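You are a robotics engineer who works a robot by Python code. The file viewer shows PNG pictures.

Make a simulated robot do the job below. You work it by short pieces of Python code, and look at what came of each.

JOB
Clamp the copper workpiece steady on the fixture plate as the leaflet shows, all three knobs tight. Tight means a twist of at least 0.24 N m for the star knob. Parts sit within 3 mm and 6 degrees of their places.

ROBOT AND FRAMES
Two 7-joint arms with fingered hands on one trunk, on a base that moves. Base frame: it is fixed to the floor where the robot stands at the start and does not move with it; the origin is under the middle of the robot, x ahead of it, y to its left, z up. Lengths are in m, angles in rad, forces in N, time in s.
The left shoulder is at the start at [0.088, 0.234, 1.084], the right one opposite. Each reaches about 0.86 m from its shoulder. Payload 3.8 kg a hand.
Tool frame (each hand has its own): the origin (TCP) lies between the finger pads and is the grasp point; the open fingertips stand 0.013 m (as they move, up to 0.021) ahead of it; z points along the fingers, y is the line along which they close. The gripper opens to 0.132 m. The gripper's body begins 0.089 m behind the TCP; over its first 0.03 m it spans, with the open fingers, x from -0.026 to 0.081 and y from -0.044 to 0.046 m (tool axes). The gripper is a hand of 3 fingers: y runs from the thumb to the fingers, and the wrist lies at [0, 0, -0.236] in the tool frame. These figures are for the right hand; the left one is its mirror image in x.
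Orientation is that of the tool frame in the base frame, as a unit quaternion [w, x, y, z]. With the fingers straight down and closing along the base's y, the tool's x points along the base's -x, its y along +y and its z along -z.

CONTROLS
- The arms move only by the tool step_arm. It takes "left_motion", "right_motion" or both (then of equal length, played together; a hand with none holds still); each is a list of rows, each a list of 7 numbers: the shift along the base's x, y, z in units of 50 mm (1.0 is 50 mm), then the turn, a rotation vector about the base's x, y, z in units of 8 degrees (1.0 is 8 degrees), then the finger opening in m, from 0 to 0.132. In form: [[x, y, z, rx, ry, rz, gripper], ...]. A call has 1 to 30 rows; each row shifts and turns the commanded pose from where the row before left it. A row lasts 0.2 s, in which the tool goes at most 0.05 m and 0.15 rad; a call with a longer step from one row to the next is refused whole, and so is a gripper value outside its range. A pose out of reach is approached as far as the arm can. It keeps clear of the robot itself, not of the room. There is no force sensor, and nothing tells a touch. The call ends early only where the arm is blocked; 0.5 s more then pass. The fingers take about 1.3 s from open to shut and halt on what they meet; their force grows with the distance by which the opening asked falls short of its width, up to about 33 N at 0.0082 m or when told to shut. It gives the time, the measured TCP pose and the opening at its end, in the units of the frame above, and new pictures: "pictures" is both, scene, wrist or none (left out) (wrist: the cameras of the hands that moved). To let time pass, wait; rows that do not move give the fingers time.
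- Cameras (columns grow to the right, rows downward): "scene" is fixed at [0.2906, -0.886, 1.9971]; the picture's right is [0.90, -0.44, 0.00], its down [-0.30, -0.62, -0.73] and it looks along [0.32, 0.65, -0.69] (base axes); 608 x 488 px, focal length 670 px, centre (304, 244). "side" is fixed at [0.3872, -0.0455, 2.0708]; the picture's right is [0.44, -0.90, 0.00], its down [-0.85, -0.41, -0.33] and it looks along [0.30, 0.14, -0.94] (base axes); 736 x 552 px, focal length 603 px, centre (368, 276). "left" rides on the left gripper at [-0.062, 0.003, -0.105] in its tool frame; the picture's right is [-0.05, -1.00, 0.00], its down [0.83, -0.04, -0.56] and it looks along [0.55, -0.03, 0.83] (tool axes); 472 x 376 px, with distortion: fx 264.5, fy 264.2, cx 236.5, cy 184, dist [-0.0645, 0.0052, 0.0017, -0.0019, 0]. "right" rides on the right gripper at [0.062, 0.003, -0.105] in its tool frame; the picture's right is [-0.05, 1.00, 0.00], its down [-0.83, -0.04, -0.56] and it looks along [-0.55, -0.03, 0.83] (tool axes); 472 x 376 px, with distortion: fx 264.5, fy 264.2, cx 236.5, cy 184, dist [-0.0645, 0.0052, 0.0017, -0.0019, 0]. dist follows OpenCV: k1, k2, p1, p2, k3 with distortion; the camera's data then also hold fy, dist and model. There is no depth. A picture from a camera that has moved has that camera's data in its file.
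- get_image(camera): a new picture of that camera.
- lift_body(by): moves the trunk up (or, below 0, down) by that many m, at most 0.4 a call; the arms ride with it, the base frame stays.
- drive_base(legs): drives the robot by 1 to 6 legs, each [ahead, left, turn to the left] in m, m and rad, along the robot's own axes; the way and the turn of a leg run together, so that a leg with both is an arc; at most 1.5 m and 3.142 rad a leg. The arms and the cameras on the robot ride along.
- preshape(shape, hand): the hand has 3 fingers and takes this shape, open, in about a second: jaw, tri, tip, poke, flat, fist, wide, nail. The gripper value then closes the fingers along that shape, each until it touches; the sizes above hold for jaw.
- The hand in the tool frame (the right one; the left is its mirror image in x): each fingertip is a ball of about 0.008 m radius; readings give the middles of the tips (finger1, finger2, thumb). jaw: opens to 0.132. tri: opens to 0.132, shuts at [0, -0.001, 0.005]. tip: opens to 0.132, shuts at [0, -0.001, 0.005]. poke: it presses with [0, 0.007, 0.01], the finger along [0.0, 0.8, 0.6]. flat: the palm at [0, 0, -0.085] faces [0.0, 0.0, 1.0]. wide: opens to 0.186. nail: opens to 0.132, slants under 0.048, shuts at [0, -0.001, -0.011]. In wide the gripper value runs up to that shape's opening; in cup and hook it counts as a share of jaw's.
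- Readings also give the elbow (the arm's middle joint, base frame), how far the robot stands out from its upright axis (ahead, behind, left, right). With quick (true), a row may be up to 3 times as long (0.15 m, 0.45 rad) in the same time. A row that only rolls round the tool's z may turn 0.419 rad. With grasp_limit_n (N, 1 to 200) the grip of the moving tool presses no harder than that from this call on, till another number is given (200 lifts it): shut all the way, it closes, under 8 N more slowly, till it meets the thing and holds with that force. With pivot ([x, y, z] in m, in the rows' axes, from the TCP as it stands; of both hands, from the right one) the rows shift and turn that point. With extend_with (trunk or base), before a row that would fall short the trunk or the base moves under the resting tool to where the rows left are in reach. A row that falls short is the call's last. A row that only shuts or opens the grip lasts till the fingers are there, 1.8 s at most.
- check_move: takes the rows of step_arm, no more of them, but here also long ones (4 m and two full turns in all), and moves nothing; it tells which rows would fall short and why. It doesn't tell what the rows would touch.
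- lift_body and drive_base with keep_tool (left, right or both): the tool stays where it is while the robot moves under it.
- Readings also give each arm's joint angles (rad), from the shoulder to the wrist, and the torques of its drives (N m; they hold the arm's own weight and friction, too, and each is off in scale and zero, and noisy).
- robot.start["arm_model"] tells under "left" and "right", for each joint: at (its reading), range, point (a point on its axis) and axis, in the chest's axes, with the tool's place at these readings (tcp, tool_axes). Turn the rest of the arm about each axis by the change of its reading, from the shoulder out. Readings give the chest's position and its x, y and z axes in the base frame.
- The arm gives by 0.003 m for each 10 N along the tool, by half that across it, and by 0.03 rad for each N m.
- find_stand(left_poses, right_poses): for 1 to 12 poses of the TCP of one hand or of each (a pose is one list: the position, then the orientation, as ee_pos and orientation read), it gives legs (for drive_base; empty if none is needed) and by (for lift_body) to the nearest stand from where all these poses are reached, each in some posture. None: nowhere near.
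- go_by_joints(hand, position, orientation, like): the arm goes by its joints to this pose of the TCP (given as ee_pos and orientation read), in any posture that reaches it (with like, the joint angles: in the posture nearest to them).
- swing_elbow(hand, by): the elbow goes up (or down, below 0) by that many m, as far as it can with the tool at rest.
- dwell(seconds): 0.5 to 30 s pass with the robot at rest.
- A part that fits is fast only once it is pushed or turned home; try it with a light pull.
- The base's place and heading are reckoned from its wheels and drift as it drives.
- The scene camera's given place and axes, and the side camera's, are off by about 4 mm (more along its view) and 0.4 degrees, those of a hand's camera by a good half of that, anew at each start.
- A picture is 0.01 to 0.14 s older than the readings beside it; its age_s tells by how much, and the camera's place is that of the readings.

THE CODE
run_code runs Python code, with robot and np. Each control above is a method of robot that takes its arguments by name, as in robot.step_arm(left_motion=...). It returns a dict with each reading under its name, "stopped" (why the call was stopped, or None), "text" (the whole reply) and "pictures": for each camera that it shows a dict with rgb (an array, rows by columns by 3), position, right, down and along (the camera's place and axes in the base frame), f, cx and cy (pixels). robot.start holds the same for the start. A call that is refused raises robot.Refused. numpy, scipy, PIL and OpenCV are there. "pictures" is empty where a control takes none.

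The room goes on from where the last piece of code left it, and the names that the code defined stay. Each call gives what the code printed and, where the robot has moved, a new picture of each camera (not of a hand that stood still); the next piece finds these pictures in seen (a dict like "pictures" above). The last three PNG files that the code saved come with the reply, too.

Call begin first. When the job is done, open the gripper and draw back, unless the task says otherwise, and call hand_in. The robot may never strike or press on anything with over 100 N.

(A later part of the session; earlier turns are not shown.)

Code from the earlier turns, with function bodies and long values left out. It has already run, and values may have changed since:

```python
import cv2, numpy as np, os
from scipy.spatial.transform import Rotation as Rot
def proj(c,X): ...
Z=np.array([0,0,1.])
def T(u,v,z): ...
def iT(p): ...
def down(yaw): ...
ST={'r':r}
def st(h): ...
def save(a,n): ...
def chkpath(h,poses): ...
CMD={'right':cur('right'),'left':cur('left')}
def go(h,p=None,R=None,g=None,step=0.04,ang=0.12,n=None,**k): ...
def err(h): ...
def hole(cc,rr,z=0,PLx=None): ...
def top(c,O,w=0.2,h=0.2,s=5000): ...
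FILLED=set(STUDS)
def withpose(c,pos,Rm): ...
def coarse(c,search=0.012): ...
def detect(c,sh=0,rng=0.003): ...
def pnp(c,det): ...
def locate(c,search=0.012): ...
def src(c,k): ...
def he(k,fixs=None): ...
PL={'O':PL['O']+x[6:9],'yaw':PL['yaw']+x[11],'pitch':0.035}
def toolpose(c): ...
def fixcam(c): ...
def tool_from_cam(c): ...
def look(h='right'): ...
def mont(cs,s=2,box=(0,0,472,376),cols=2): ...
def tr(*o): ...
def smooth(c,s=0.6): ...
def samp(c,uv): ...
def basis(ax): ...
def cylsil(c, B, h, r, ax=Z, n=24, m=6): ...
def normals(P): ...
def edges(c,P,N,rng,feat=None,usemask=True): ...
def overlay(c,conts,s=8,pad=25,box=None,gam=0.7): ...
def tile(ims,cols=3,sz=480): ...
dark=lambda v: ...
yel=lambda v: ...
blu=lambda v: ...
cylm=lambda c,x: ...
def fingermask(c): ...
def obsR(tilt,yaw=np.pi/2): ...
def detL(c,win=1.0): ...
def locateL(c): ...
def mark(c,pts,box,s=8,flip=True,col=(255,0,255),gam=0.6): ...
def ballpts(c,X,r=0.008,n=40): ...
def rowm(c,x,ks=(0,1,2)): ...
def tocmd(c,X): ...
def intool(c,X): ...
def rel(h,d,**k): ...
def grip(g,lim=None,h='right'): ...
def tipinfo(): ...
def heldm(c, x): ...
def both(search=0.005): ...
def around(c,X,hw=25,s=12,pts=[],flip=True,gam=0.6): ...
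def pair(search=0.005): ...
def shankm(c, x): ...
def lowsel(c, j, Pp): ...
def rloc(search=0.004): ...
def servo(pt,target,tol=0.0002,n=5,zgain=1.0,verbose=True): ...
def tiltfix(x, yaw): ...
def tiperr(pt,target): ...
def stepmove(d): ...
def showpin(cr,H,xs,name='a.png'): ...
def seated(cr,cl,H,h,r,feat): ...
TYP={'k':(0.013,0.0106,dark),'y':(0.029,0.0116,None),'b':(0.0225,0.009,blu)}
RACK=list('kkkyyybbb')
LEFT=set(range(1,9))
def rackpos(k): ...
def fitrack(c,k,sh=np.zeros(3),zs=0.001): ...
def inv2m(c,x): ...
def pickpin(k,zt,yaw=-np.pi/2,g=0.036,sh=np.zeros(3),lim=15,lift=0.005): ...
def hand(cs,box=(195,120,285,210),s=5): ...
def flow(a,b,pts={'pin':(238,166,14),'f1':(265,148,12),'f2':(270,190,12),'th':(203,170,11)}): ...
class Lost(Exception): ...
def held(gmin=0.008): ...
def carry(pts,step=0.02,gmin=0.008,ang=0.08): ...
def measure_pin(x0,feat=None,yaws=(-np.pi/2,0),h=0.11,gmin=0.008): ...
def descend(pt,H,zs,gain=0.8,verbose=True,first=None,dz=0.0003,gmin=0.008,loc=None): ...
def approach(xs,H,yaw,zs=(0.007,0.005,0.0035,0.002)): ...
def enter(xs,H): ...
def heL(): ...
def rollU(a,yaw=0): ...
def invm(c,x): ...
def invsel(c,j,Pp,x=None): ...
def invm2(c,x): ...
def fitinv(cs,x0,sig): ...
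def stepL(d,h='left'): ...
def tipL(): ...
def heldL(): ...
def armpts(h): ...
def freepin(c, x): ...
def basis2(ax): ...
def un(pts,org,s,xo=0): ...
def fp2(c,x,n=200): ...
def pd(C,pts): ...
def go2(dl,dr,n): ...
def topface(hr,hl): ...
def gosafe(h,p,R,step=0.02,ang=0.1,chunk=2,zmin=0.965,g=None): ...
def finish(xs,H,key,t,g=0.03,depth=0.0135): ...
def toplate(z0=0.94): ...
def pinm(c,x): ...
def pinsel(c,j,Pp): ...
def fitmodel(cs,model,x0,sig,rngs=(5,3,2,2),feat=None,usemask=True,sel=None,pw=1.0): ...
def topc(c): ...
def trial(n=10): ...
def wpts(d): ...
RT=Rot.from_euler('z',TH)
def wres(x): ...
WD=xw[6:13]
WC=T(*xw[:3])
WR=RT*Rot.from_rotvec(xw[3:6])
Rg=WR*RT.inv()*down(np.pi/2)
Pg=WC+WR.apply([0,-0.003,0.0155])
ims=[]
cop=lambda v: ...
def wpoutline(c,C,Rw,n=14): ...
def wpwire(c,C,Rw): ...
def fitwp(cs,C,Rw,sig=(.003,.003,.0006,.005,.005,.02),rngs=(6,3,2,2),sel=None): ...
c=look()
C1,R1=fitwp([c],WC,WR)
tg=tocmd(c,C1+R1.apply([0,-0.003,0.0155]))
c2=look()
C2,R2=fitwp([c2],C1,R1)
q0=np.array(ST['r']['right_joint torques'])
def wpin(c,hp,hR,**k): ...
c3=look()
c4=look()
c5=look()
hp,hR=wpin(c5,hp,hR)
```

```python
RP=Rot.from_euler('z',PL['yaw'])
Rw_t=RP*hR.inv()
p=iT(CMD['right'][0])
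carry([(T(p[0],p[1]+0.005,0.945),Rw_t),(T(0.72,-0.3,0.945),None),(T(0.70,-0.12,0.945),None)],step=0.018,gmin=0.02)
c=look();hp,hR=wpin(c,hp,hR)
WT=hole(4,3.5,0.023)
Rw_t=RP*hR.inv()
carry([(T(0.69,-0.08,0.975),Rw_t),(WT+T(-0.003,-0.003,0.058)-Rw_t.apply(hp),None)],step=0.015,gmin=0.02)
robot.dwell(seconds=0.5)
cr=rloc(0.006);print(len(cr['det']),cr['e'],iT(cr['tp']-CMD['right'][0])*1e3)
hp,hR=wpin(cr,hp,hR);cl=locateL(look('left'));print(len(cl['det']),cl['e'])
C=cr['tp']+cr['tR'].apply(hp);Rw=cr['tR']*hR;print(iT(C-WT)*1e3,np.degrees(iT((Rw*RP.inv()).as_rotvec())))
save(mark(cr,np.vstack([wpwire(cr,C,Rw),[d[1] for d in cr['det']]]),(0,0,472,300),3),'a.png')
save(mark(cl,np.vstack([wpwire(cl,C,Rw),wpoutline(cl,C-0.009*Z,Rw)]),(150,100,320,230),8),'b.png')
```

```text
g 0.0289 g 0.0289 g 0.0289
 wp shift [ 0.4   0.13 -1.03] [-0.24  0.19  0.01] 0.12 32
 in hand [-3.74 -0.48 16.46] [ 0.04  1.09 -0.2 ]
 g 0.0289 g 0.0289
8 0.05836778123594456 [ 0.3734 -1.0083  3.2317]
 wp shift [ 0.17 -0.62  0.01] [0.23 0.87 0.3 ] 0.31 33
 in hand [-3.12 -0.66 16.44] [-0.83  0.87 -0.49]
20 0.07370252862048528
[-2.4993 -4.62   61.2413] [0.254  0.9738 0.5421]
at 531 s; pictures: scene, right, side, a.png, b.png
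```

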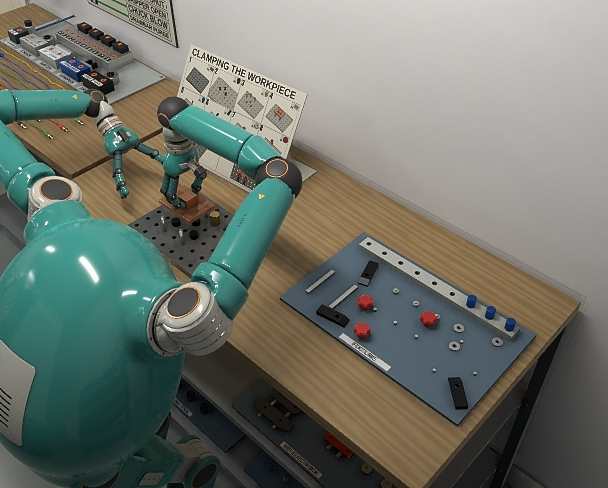

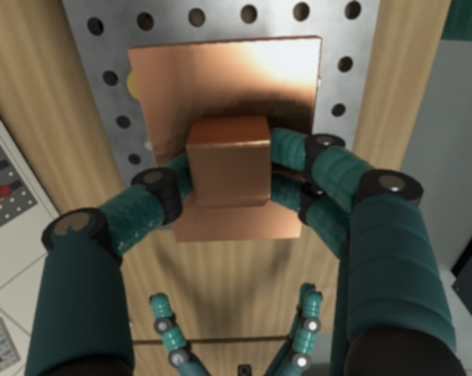

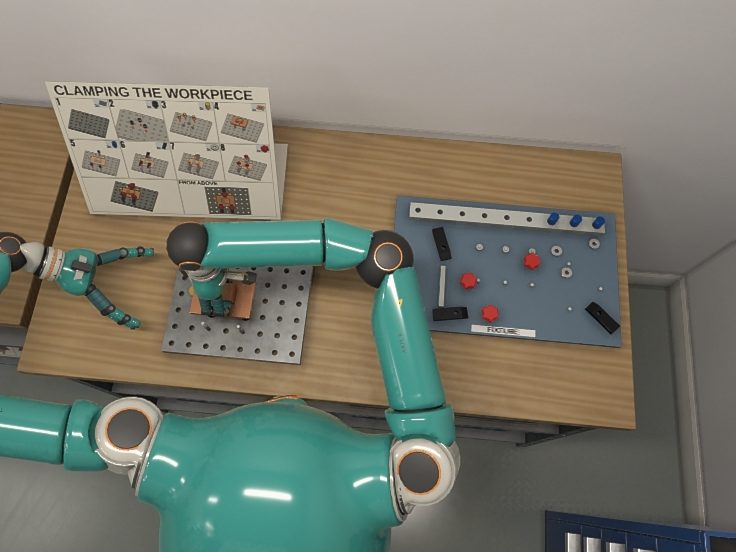

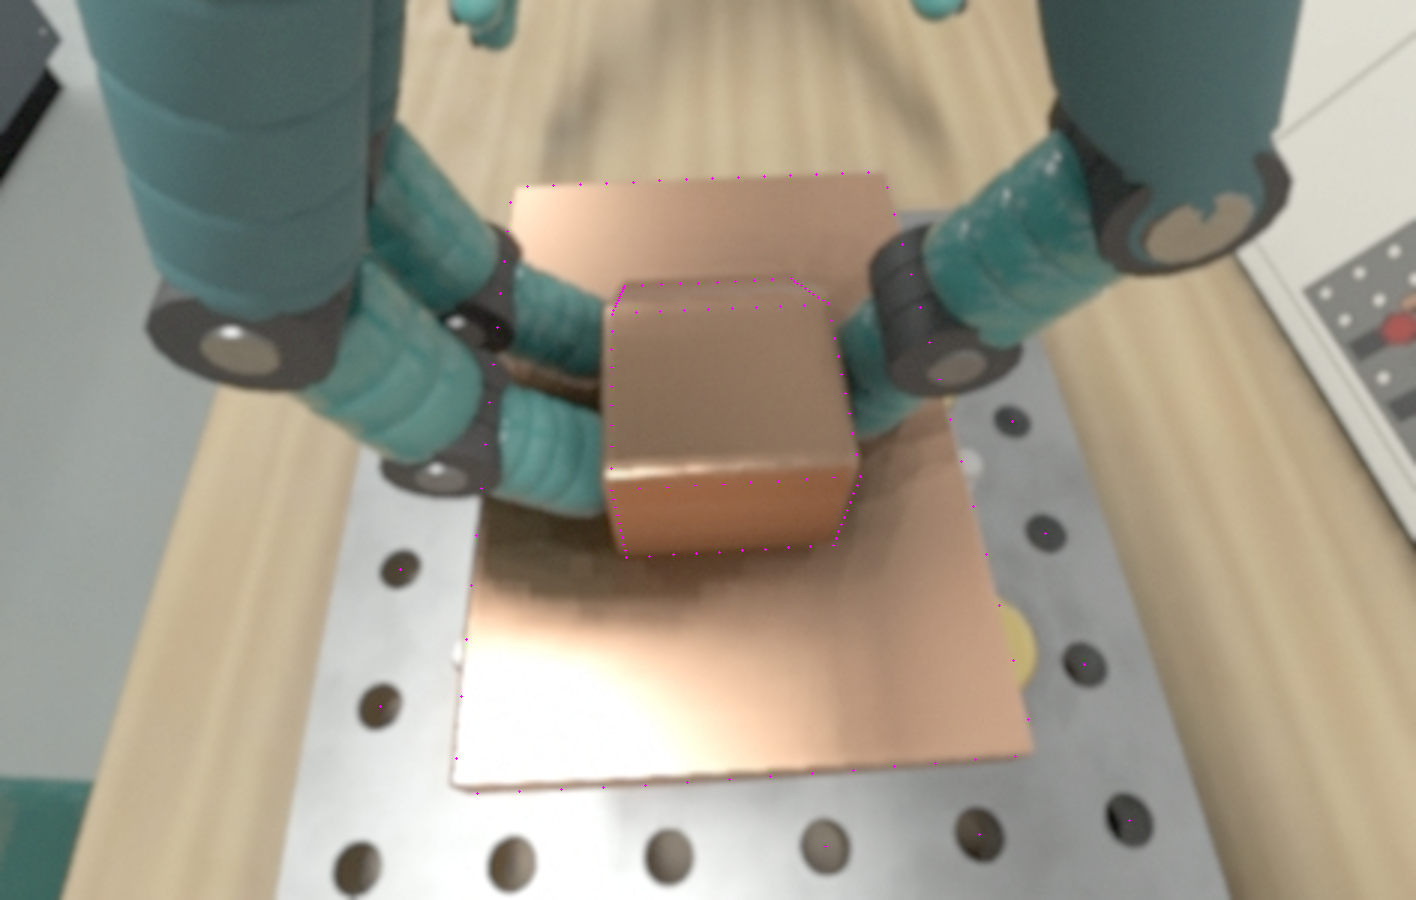

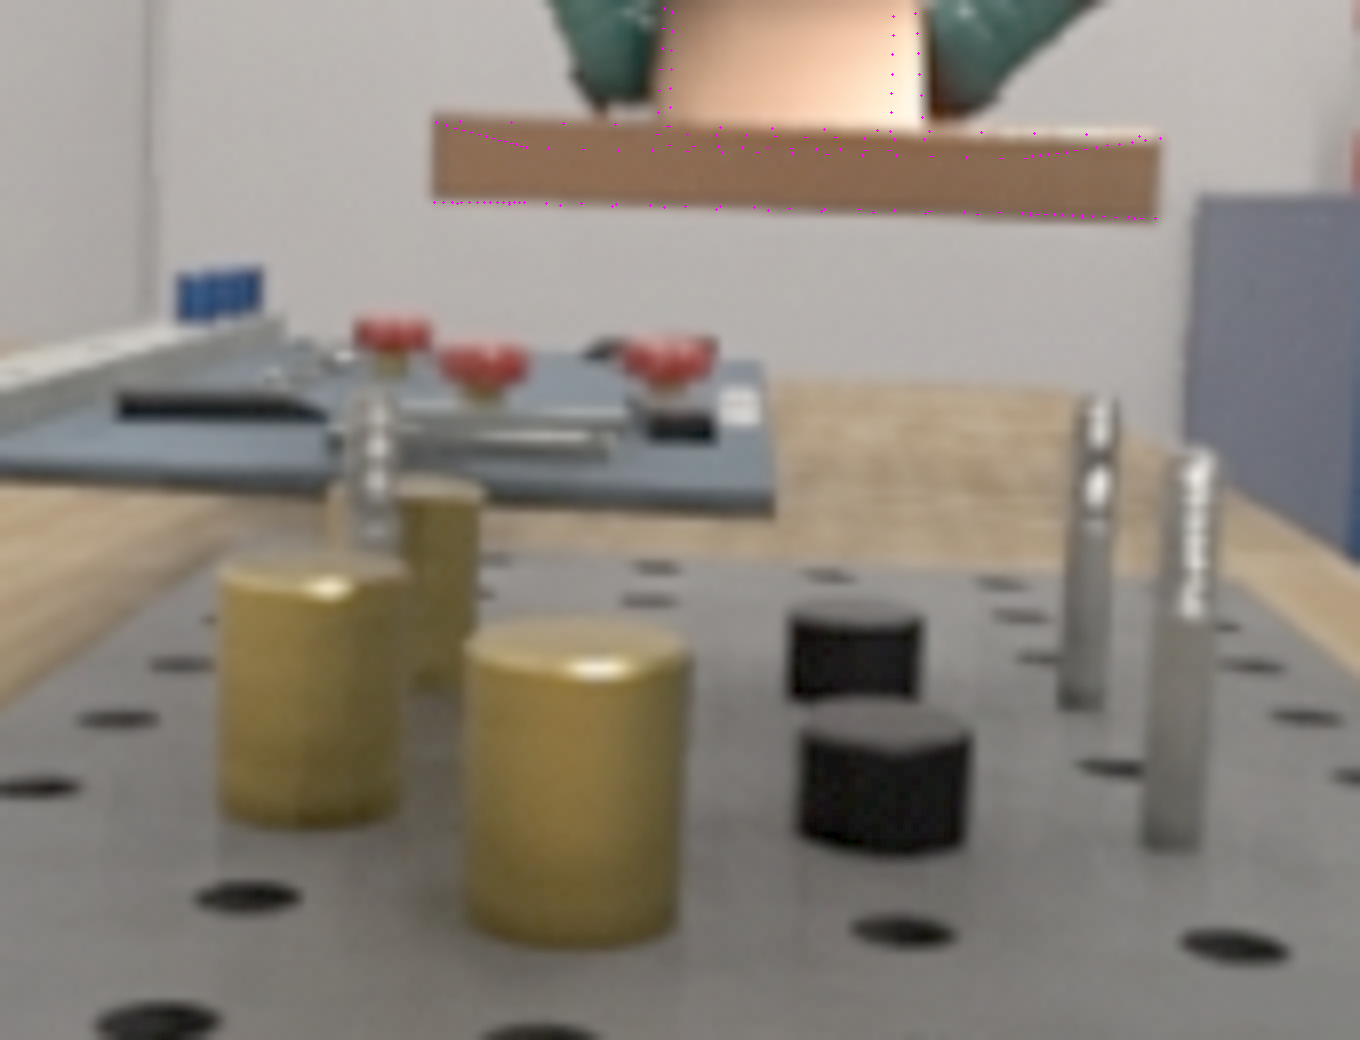

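```python
def wpstate(cr,hp,hR):
    C=cr['tp']+cr['tR'].apply(hp);Rw=cr['tR']*hR;print(' wp',(iT(C-WT)*1e3).round(2),np.degrees(iT((Rw*RP.inv()).as_rotvec())).round(2),len(cr['det']),round(cr['e'],3));return C,Rw
go('right',R=Rot.from_rotvec(T(-0.003,-0.009,-0.007))*CMD['right'][1])
for z in (0.036,0.019,0.003):
    cr=rloc();C,Rw=wpstate(cr,hp,hR)
    d=WT+T(-0.003,-0.003,z)-C;go('right',CMD['right'][0]+d,step=0.005);held(0.02);robot.dwell(seconds=0.5)
cr=rloc();hp,hR=wpin(cr,hp,hR,rngs=(3,2,2));C,Rw=wpstate(cr,hp,hR);cl=locateL(look('left'))
save(mark(cr,np.vstack([wpwire(cr,C,Rw),[d[1] for d in cr['det']]]),(0,0,472,300),3),'a.png')
save(mark(cl,np.vstack([wpwire(cl,C,Rw),wpoutline(cl,C-0.009*Z,Rw)]),(150,100,320,200),8),'b.png')
```

```text
wp [-3.27 -4.57 59.85] [0.1  0.28 0.07] 8 0.046
 wp [-2.68 -3.05 36.33] [0.08 0.27 0.05] 8 0.088
 wp [-3.98 -2.79 18.77] [0.09 0.22 0.06] 11 0.068
 wp shift [ 0.19  0.15 -0.11] [-0.17  0.01 -0.33] 0.14 45
 in hand [-3.27 -0.85 16.56] [-0.83  1.03 -0.17]
 wp [-1.87 -2.95  2.98] [-0.08  0.24 -0.28] 10 0.065
at 538 s; pictures: scene, right, side, a.png, b.png
```

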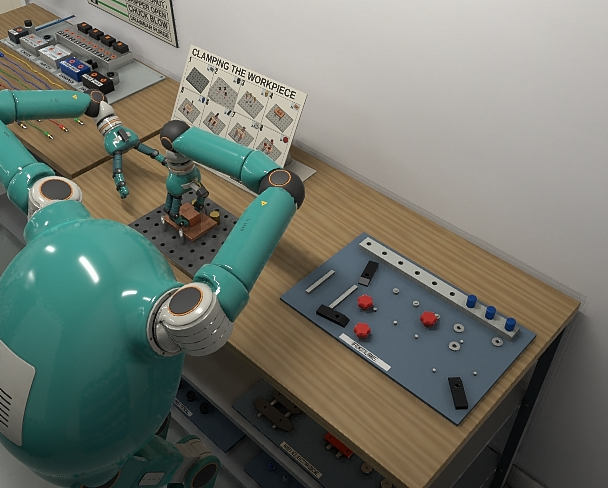

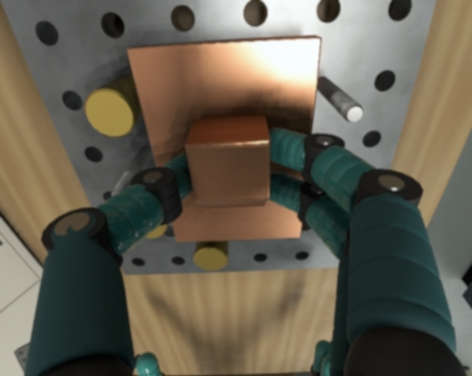

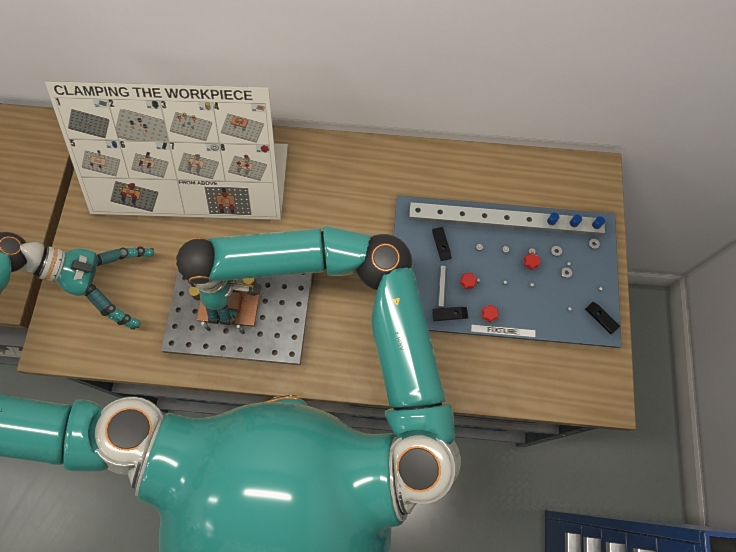

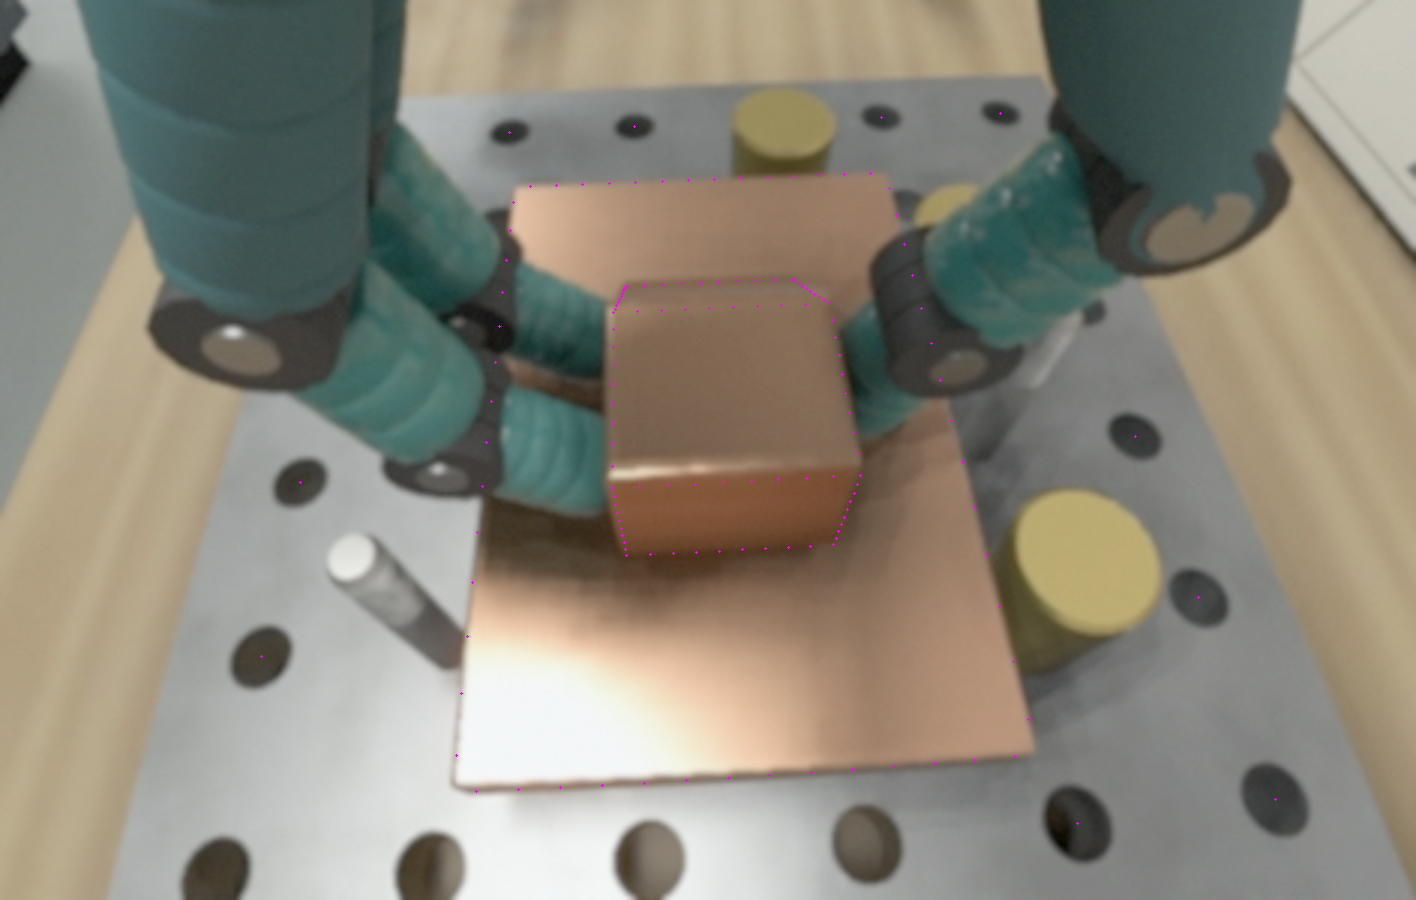

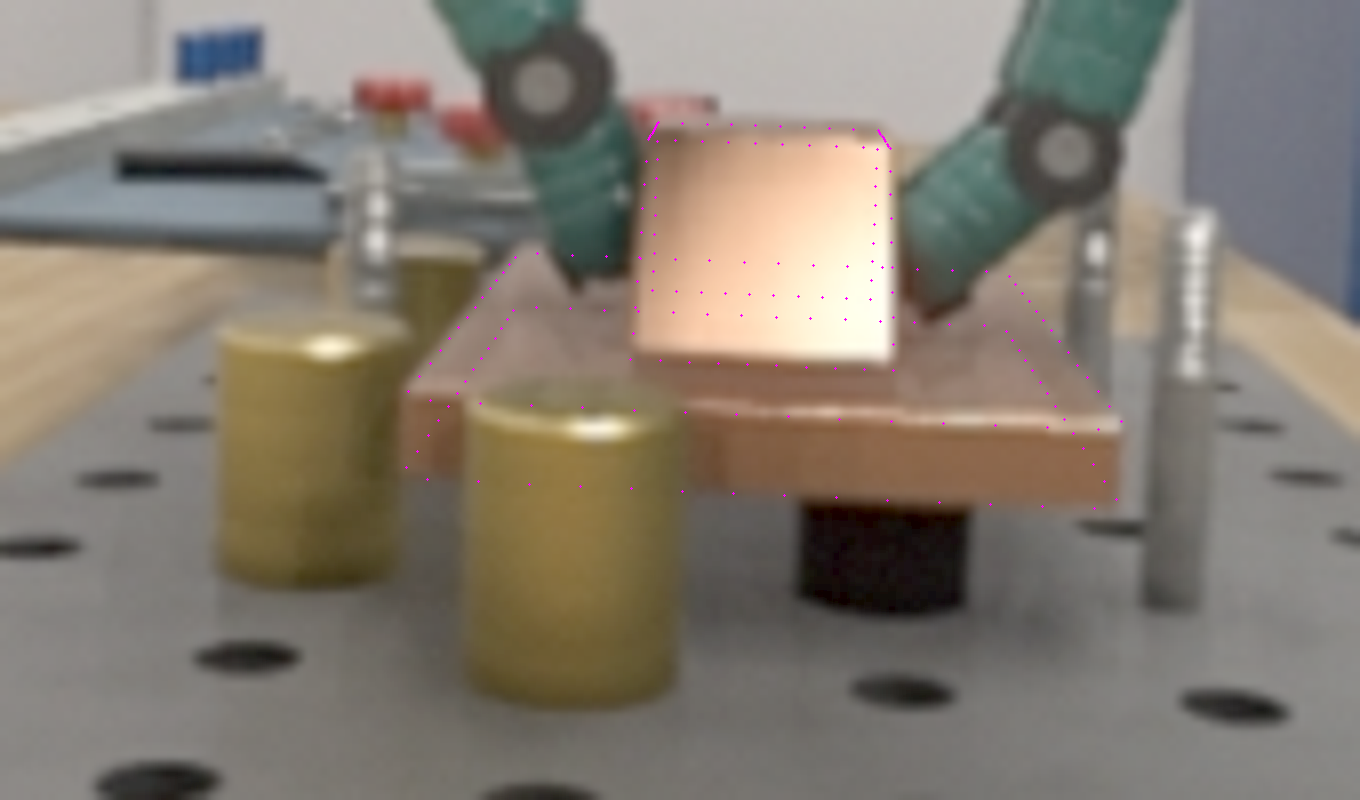

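```python
tq=lambda: np.array(ST['r']['right_joint torques'])
print(tq())
for tg in [(-0.0003,-0.0005,0.002),(0.0008,0.0008,0.0012),(0.0008,0.0008,-0.0003)]:
    stepmove(WT+T(*tg)-C);cr=rloc();hp,hR=wpin(cr,hp,hR,rngs=(3,2,2));C,Rw=wpstate(cr,hp,hR);print(tq())
for i in range(2):
    stepmove(-0.0015*Z);cr=rloc();hp,hR=wpin(cr,hp,hR,rngs=(3,2,2));C,Rw=wpstate(cr,hp,hR);print(tq())
cl=locateL(look('left'))
save(mark(cl,np.vstack([wpwire(cl,C,Rw),wpoutline(cl,C-0.009*Z,Rw)]),(150,100,320,200),8),'b.png')
```

```text
[26.59  8.86 10.43 -4.69  0.11  0.31 -0.08]
 wp shift [ 0.02 -0.    0.03] [-0.1  -0.02 -0.01] 0.18 45
 in hand [-3.27 -0.87 16.53] [-0.82  1.14 -0.16]
 wp [-1.08 -0.57  1.88] [-0.18  0.23 -0.29] 10 0.06
[27.08  9.65 10.76 -4.33  0.13  0.24  0.01]
 wp shift [ 0.    0.04 -0.03] [0.05 0.2  0.09] 0.17 44
 in hand [-3.31 -0.87 16.56] [-1.01  1.09 -0.25]
 wp [0.6  0.88 1.11] [-0.13  0.47 -0.19] 9 0.062
[27.19 10.55 10.66 -4.61 -0.05  0.35 -0.02]
 wp shift [-0.04  0.09  0.  ] [ 0.18 -0.08  0.11] 0.13 43
 in hand [-3.4  -0.82 16.56] [-0.93  0.91 -0.35]
 wp [0.58 0.85 0.26] [ 0.07  0.34 -0.04] 9 0.05
[26.57 10.61 10.21 -4.74 -0.24  0.42  0.02]
 wp shift [-0.05  0.08  0.24] [-0.08 -0.05 -0.07] 0.17 42
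 in hand [-3.48 -0.78 16.32] [-0.89  0.98 -0.28]
 wp [0.59 0.88 0.  ] [ 0.03  0.3  -0.1 ] 9 0.059
[25.8   9.44  9.32 -4.61 -0.17  0.29  0.02]
 wp shift [ 0.02 -0.03  0.25] [-0.03 -0.01  0.05] 0.19 43
 in hand [-3.45 -0.8  16.07] [-0.88  1.01 -0.33]
 wp [0.53 0.85 0.04] [ 0.01  0.23 -0.06] 9 0.057
[24.04  8.31  8.25 -4.27 -0.12  0.22  0.02]
at 541 s; pictures: scene, right, side, b.png
```

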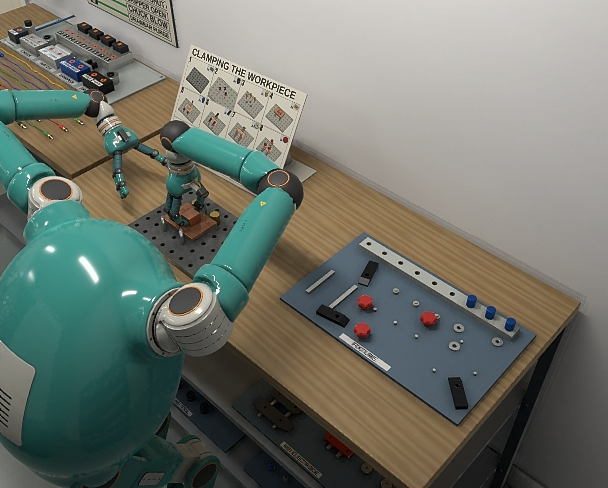

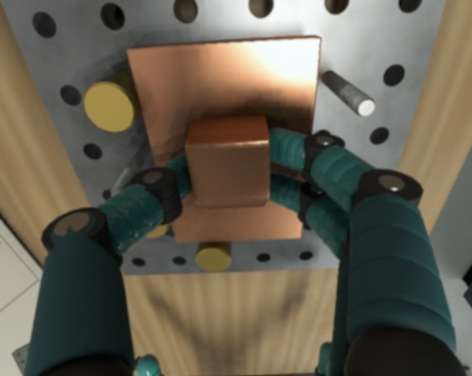

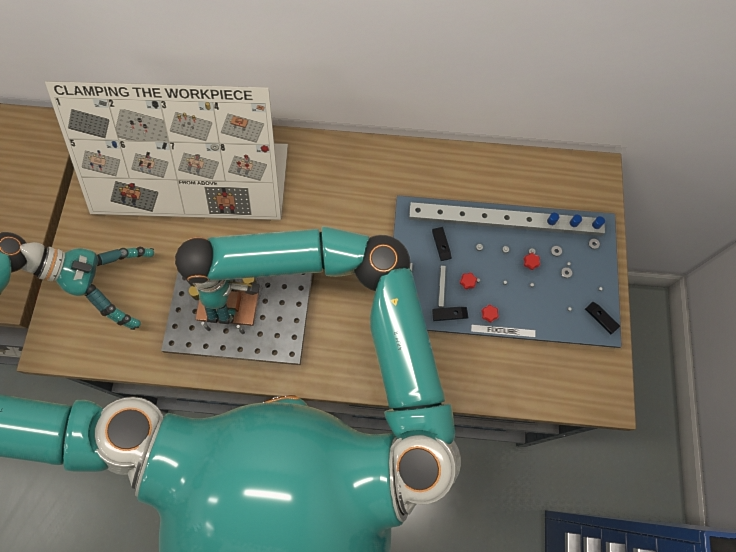

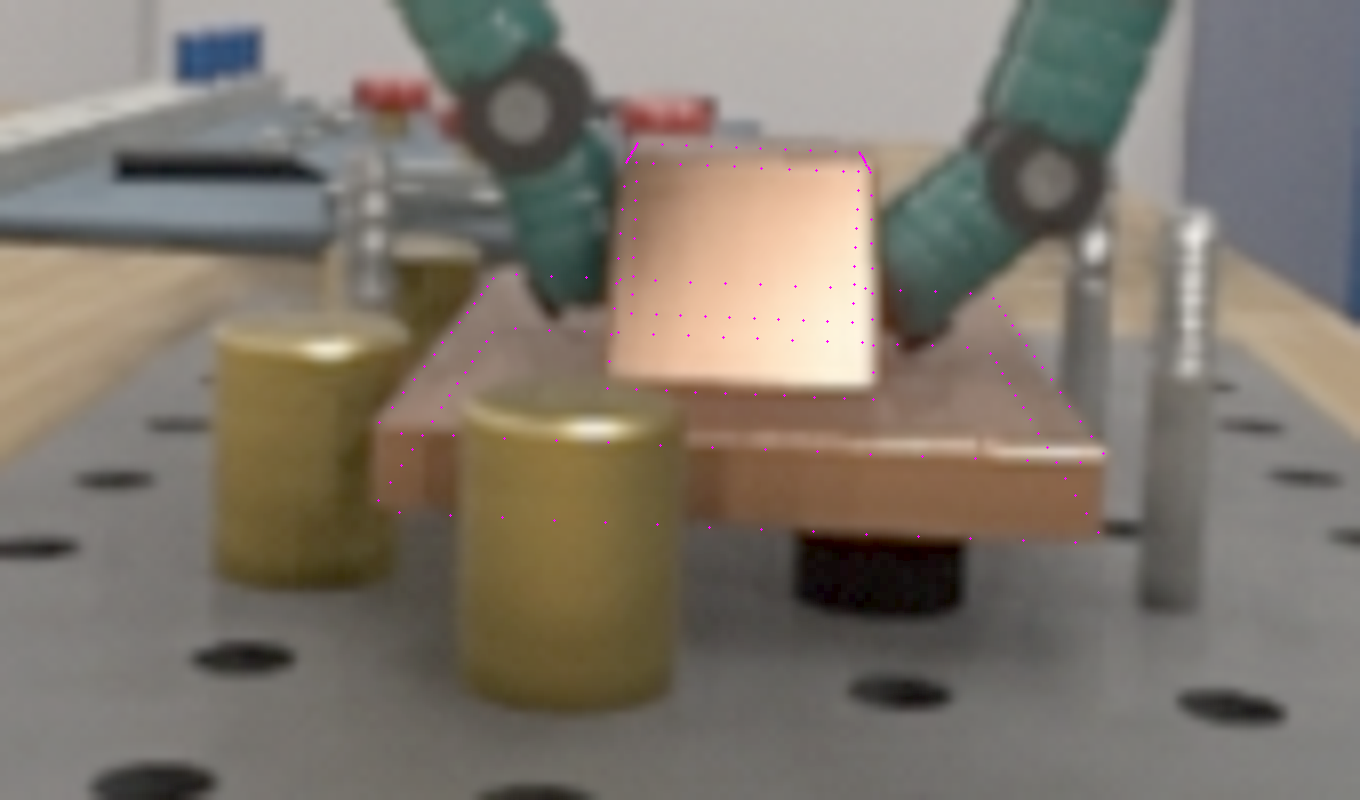

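```python
stepmove(T(-0.0003,-0.0003,-0.0008))
grip(0.039);tipinfo();rel('right',0.06*Z,step=0.008)
go('right',WT+T(0.035,0,0.085),down(0),g=0.11);robot.dwell(seconds=0.5)
cr=rloc();C,Rw=fitwp([cr],C,Rw,sig=(.002,.002,.0002,.002,.002,.02),rngs=(3,2,2));print(iT(C-WT)*1e3,np.degrees(iT((Rw*RP.inv()).as_rotvec())),len(cr['det']))
CMD['right']=(CMD['right'][0]+0.7*(cr['tp']-CMD['right'][0]),CMD['right'][1])
a=top(cr,WT+0.001*Z,0.2,0.2,5000);save(a,'a.png')
```

```text
g 0.0388 tips [[12.7, 24.6, 4.2], [-12.2, 25.3, 4.9], [0.1, -28.6, 4.2]] err (array([-1.9, -1.1,  6.2]), array([0.23, 0.03, 0.01]))
 wp shift [ 0.07 -0.35 -0.21] [ 0.01  0.   -0.04] 0.27 41
[ 0.5975  0.5005 -0.1651] [ 0.0192  0.2317 -0.0979] 20
at 550 s; pictures: scene, right, side, a.png
```

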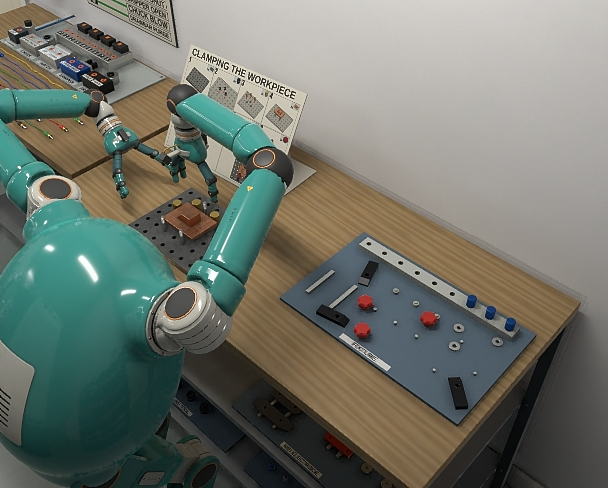

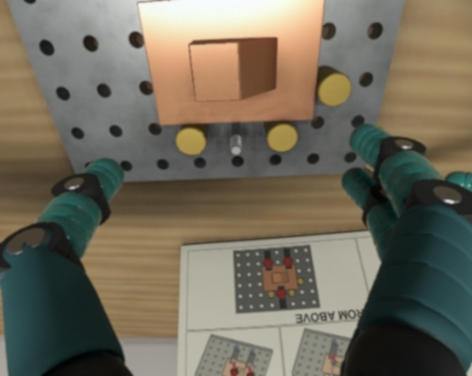

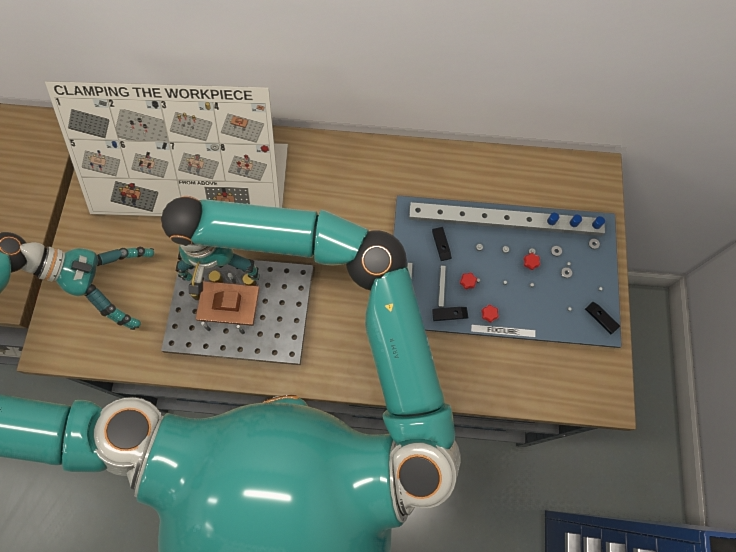

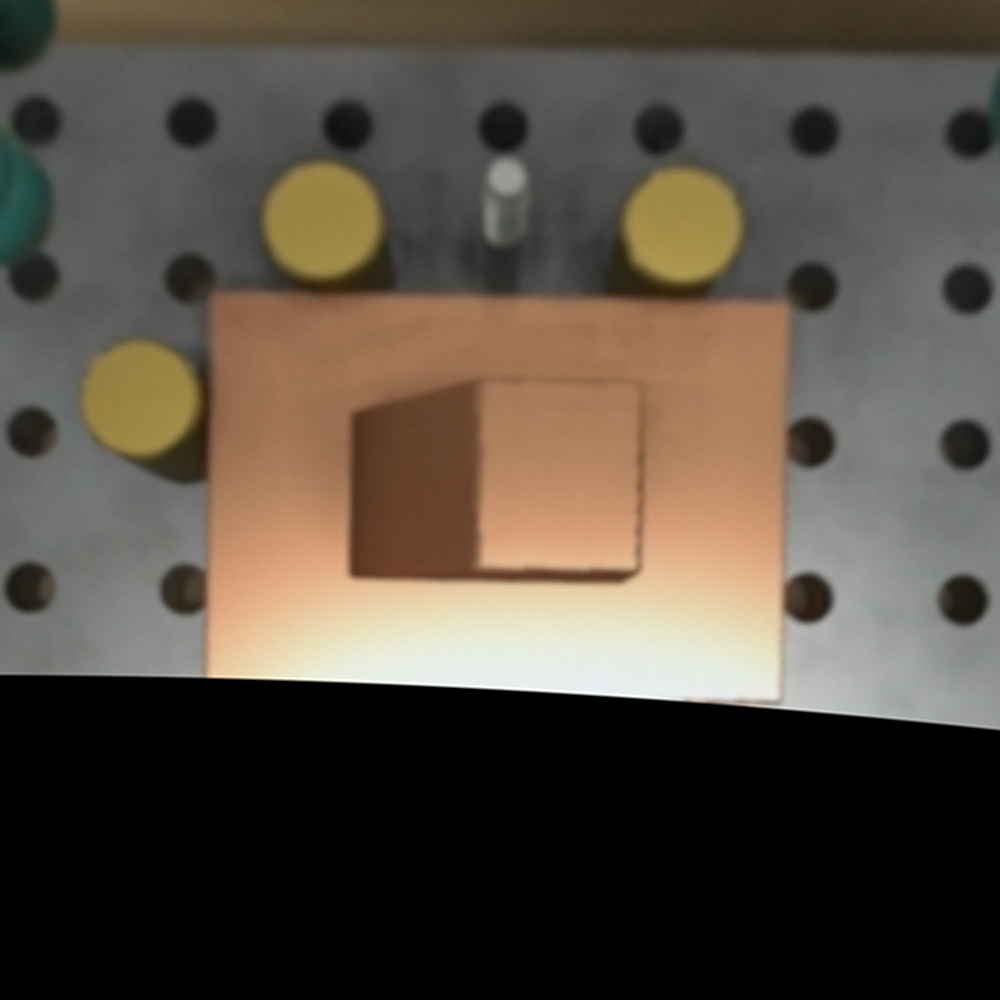

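```python
FILLED|={(3,3),(5,3),(4,4)}
WPC,WPR=C,Rw
go('right',T(0.74,-0.05,0.99),g=0.036)
for k in (6,7,8):
    p=rackpos(k);print(k,chkpath('right',[(T(0.82,-0.4,0.965),down(-np.pi/2)),(np.r_[p[:2],0.94],down(-np.pi/2)),(p+0.015*Z,down(-np.pi/2))])[:130])
TYP['b']=(0.023,0.009,blu)
def pickpin(k,zt,yaw=-np.pi/2,g=0.036,sh=np.zeros(3),lim=15,lift=0.005):
    R=down(yaw);pt=np.array([0.0006,0.0018,zt]);h=TYP[RACK[k]][0]
    hov=rackpos(k)+sh-R.apply([0.0002,0.0018,0.014+h+0.008])
    go('right',hov+T(-0.05,0.08,0.03),R,g=g);r=go('right',hov,step=0.02)
    if r['stopped']: raise Lost('stopped')
    c=look();B,cs=fitrack(c,k,sh)
    tgt=tocmd(c,B)-R.apply(pt);go('right',np.r_[tgt[:2],hov[2]-0.003]);go('right',tgt+0.005*Z,step=0.006);robot.dwell(seconds=0.5)
    for dzs in (0.0025,0):
        c=look();B,cs=fitrack(c,k,B-rackpos(k));d=iT(c['tR'].apply(intool(c,B)-pt))+[0,0,dzs]
        if np.linalg.norm(d)>0.007: save(overlay(c,cs[:1],pad=30),'b.png');raise Lost('odd')
        d[:2]-=np.clip(d[:2],-0.0003,0.0003);stepmove(T(*d))
    c=look();fitrack(c,k,B-rackpos(k));grip(0,lim);tipinfo();out=[c,look()]
    stepmove(lift*Z);tipinfo();out.append(look());return out
out=pickpin(6,0.0155,g=0.032,lim=16)
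ST['r']=robot.dwell(seconds=4);tipinfo();out.append(look())
save(hand(out,(190,120,290,220),4),'b.png')
```

```text
6 every row is in reach
7 every row is in reach
8 right hand would fall short: row 7, 8 (row 7: the arm is stretched; short by 0.027 m and 0.0 rad; no clear posture reaches the las
 rack 6 [1.79 0.85 0.07] 0.188 178 in tool [ 0.13  5.41 43.88]
 rack 6 [ 0.07 -0.4  -0.17] 0.229 178 in tool [ 1.12  0.66 21.27]
 rack 6 [-0.22 -0.02 -0.11] 0.216 173 in tool [ 0.53  1.29 18.19]
 rack 6 [-0.64  0.71  0.14] 0.215 173 in tool [ 0.96  2.1  15.39]
g 0.012 tips [[12.2, 15.2, 5.2], [-11.6, 13.1, 4.1], [-0.3, -13.0, 3.7]] err (array([-2.5, -0.6,  0. ]), array([0.19, 0.13, 0.12]))
g 0.0119 tips [[12.2, 15.2, 5.2], [-11.5, 11.5, 5.5], [-0.4, -13.0, 3.0]] err (array([-1.1, -1.1,  0.3]), array([ 0.16, -0.03,  0.12]))
g 0.0119 tips [[12.2, 15.2, 5.2], [-12.0, 11.7, 3.1], [0.4, -12.5, 4.3]] err (array([-1.1, -1. ,  0.2]), array([0.19, 0.13, 0.12]))
at 567 s; pictures: scene, right, side, b.png
```

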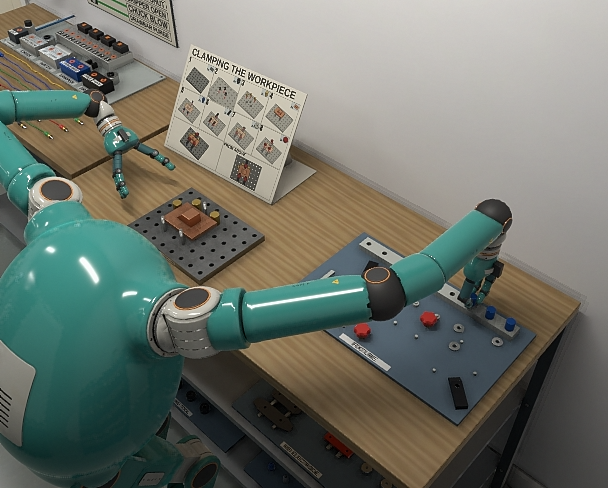

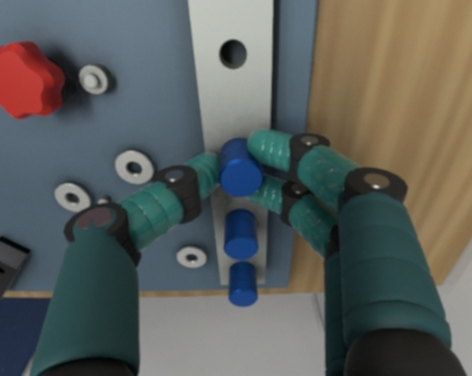

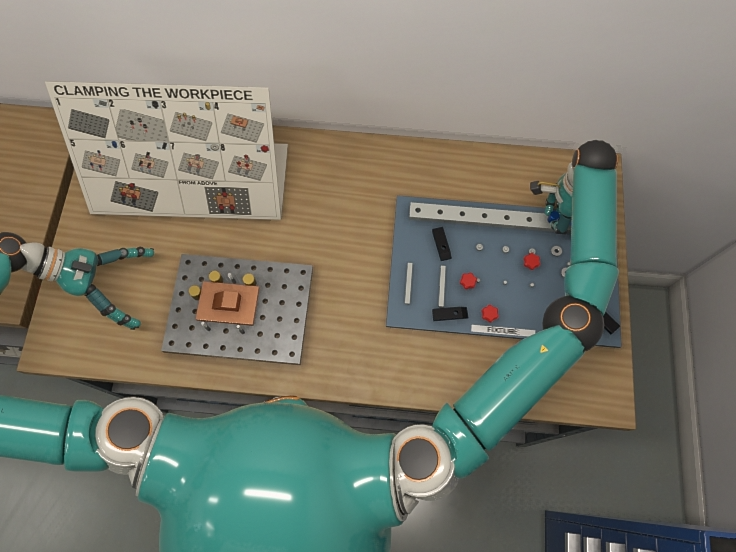

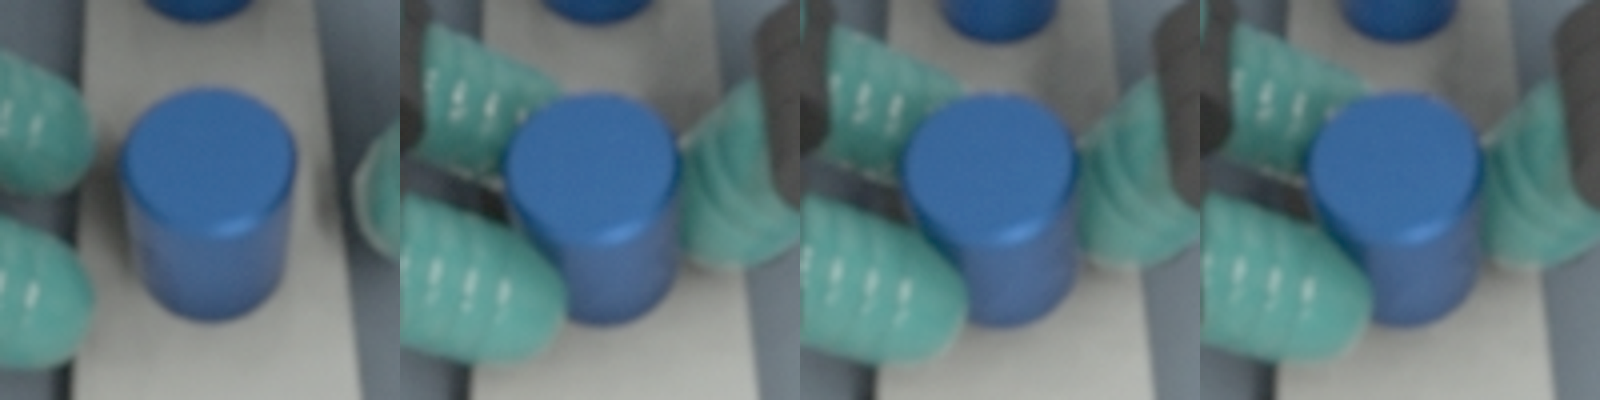

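```python
rel('right',0.02*Z,step=0.004);held(0.006);LEFT.discard(6)
def toplate(z0=0.94,gmin=0.006):
    p=iT(CMD['right'][0])
    carry([(T(p[0]-0.02,min(p[1]+0.12,-0.24),z0),None),(T(0.8,-0.1,z0),None),(T(0.72,-0.04,z0+0.025),None),(T(0.70,0.06,0.99),None)],gmin=gmin)
toplate(0.935)
xs,vs=measure_pin([0.001,0.002,0.030,0,0,0.0053],dark,h=0.115,yaws=(-np.pi/2,0),gmin=0.006)
print([(len(v['det']),len(v['cr']['det'])) for v in vs])
```

```text
g 0.0119 g 0.012 g 0.012 g 0.012
 g 0.012
 g 0.012
shank [ 1.646   2.9444 28.8368] [0.9536 0.9908] 5.357744710242354 0.05816607523341387 72
[(15, 14), (16, 14)]
at 584 s; pictures: scene, right, side, a.png
```

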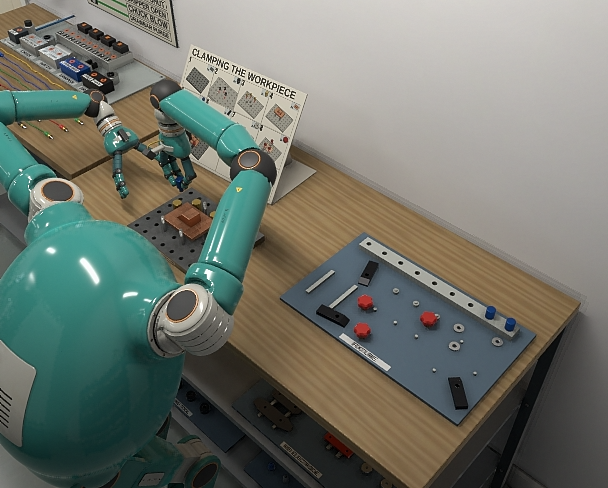

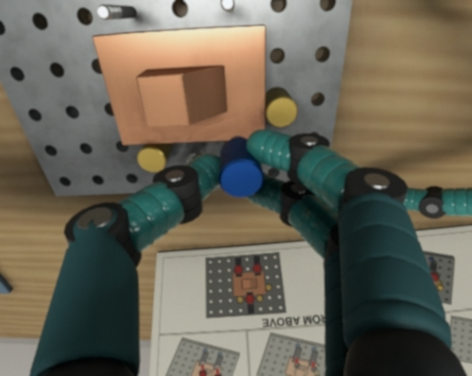

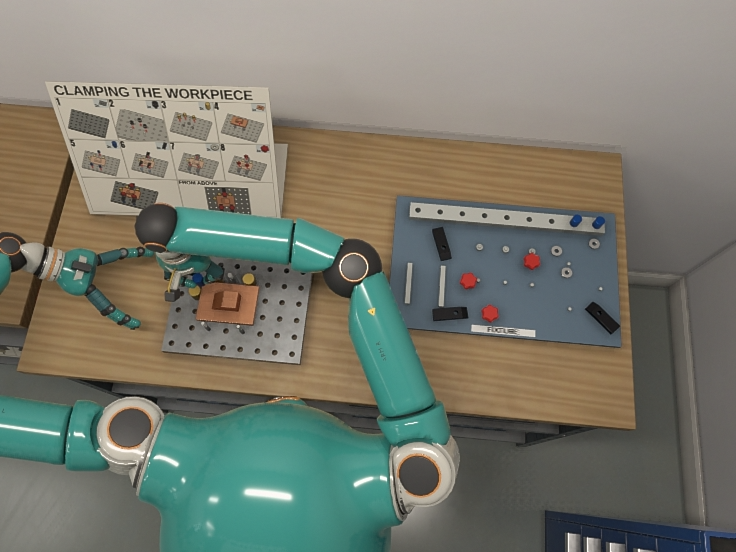

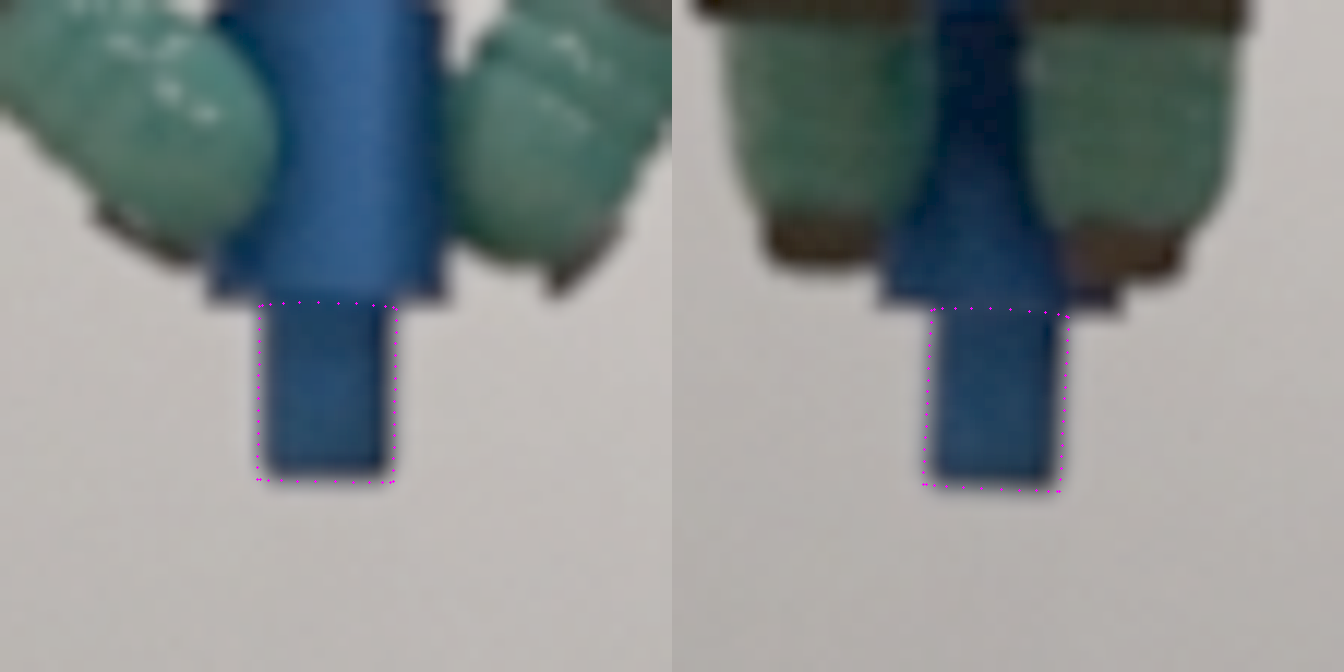

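```python
H=hole(4,1)
Rp=tiltfix(xs,-0.15)
carry([(H+0.075*Z-Rp.apply(xs[:3]),Rp)],gmin=0.006)
go('right',H+0.014*Z-Rp.apply(xs[:3]),step=0.012);robot.dwell(seconds=0.5)
cr=rloc();print(len(cr['det']),cr['e'],iT(cr['tp']+cr['tR'].apply(xs[:3])-H)*1e3,[d[0] for d in cr['det']])
if len(cr['det'])>=5:
    cr,e=descend(xs[:3],H,[0.008,0.0055,0.0035,0.002],gain=1.0,gmin=0.006)
    cr,e=descend(xs[:3],H,[0.0005,-0.001,-0.0028],gain=0.7,gmin=0.006)
showpin(cr,H,xs,'b.png');tipinfo()
```

```text
g 0.012
12 0.057954523041123474 [ 0.2061 -1.2636 13.0697] [(1, 1), (1, 2), (2, 1), (2, 2), (3, 1), (5, 1), (6, 1), (6, 2), (7, 1), (7, 2), (7, 3), (8, 1)]
 z8.0 [-0.21 -0.05  8.96] 10 0.038
 z5.5 [ 0.1  -0.11  4.87] 10 0.033
 z3.5 [ 0.1  -0.08  3.79] 10 0.034
 z2.0 [ 0.13 -0.03  2.25] 10 0.038
 z0.5 [0.1  0.02 0.03] 10 0.052
 z-1.0 [ 0.1   0.03 -1.06] 9 0.033
 z-2.8 [ 0.06  0.03 -2.18] 9 0.046
g 0.0112 tips [[12.0, 13.7, 4.1], [-12.0, 10.9, 5.4], [0.4, -12.5, 4.3]] err (array([-0.6, -0.4,  1.6]), array([-0.33, -0.05,  0.09]))
at 593 s; pictures: scene, right, side, b.png
```

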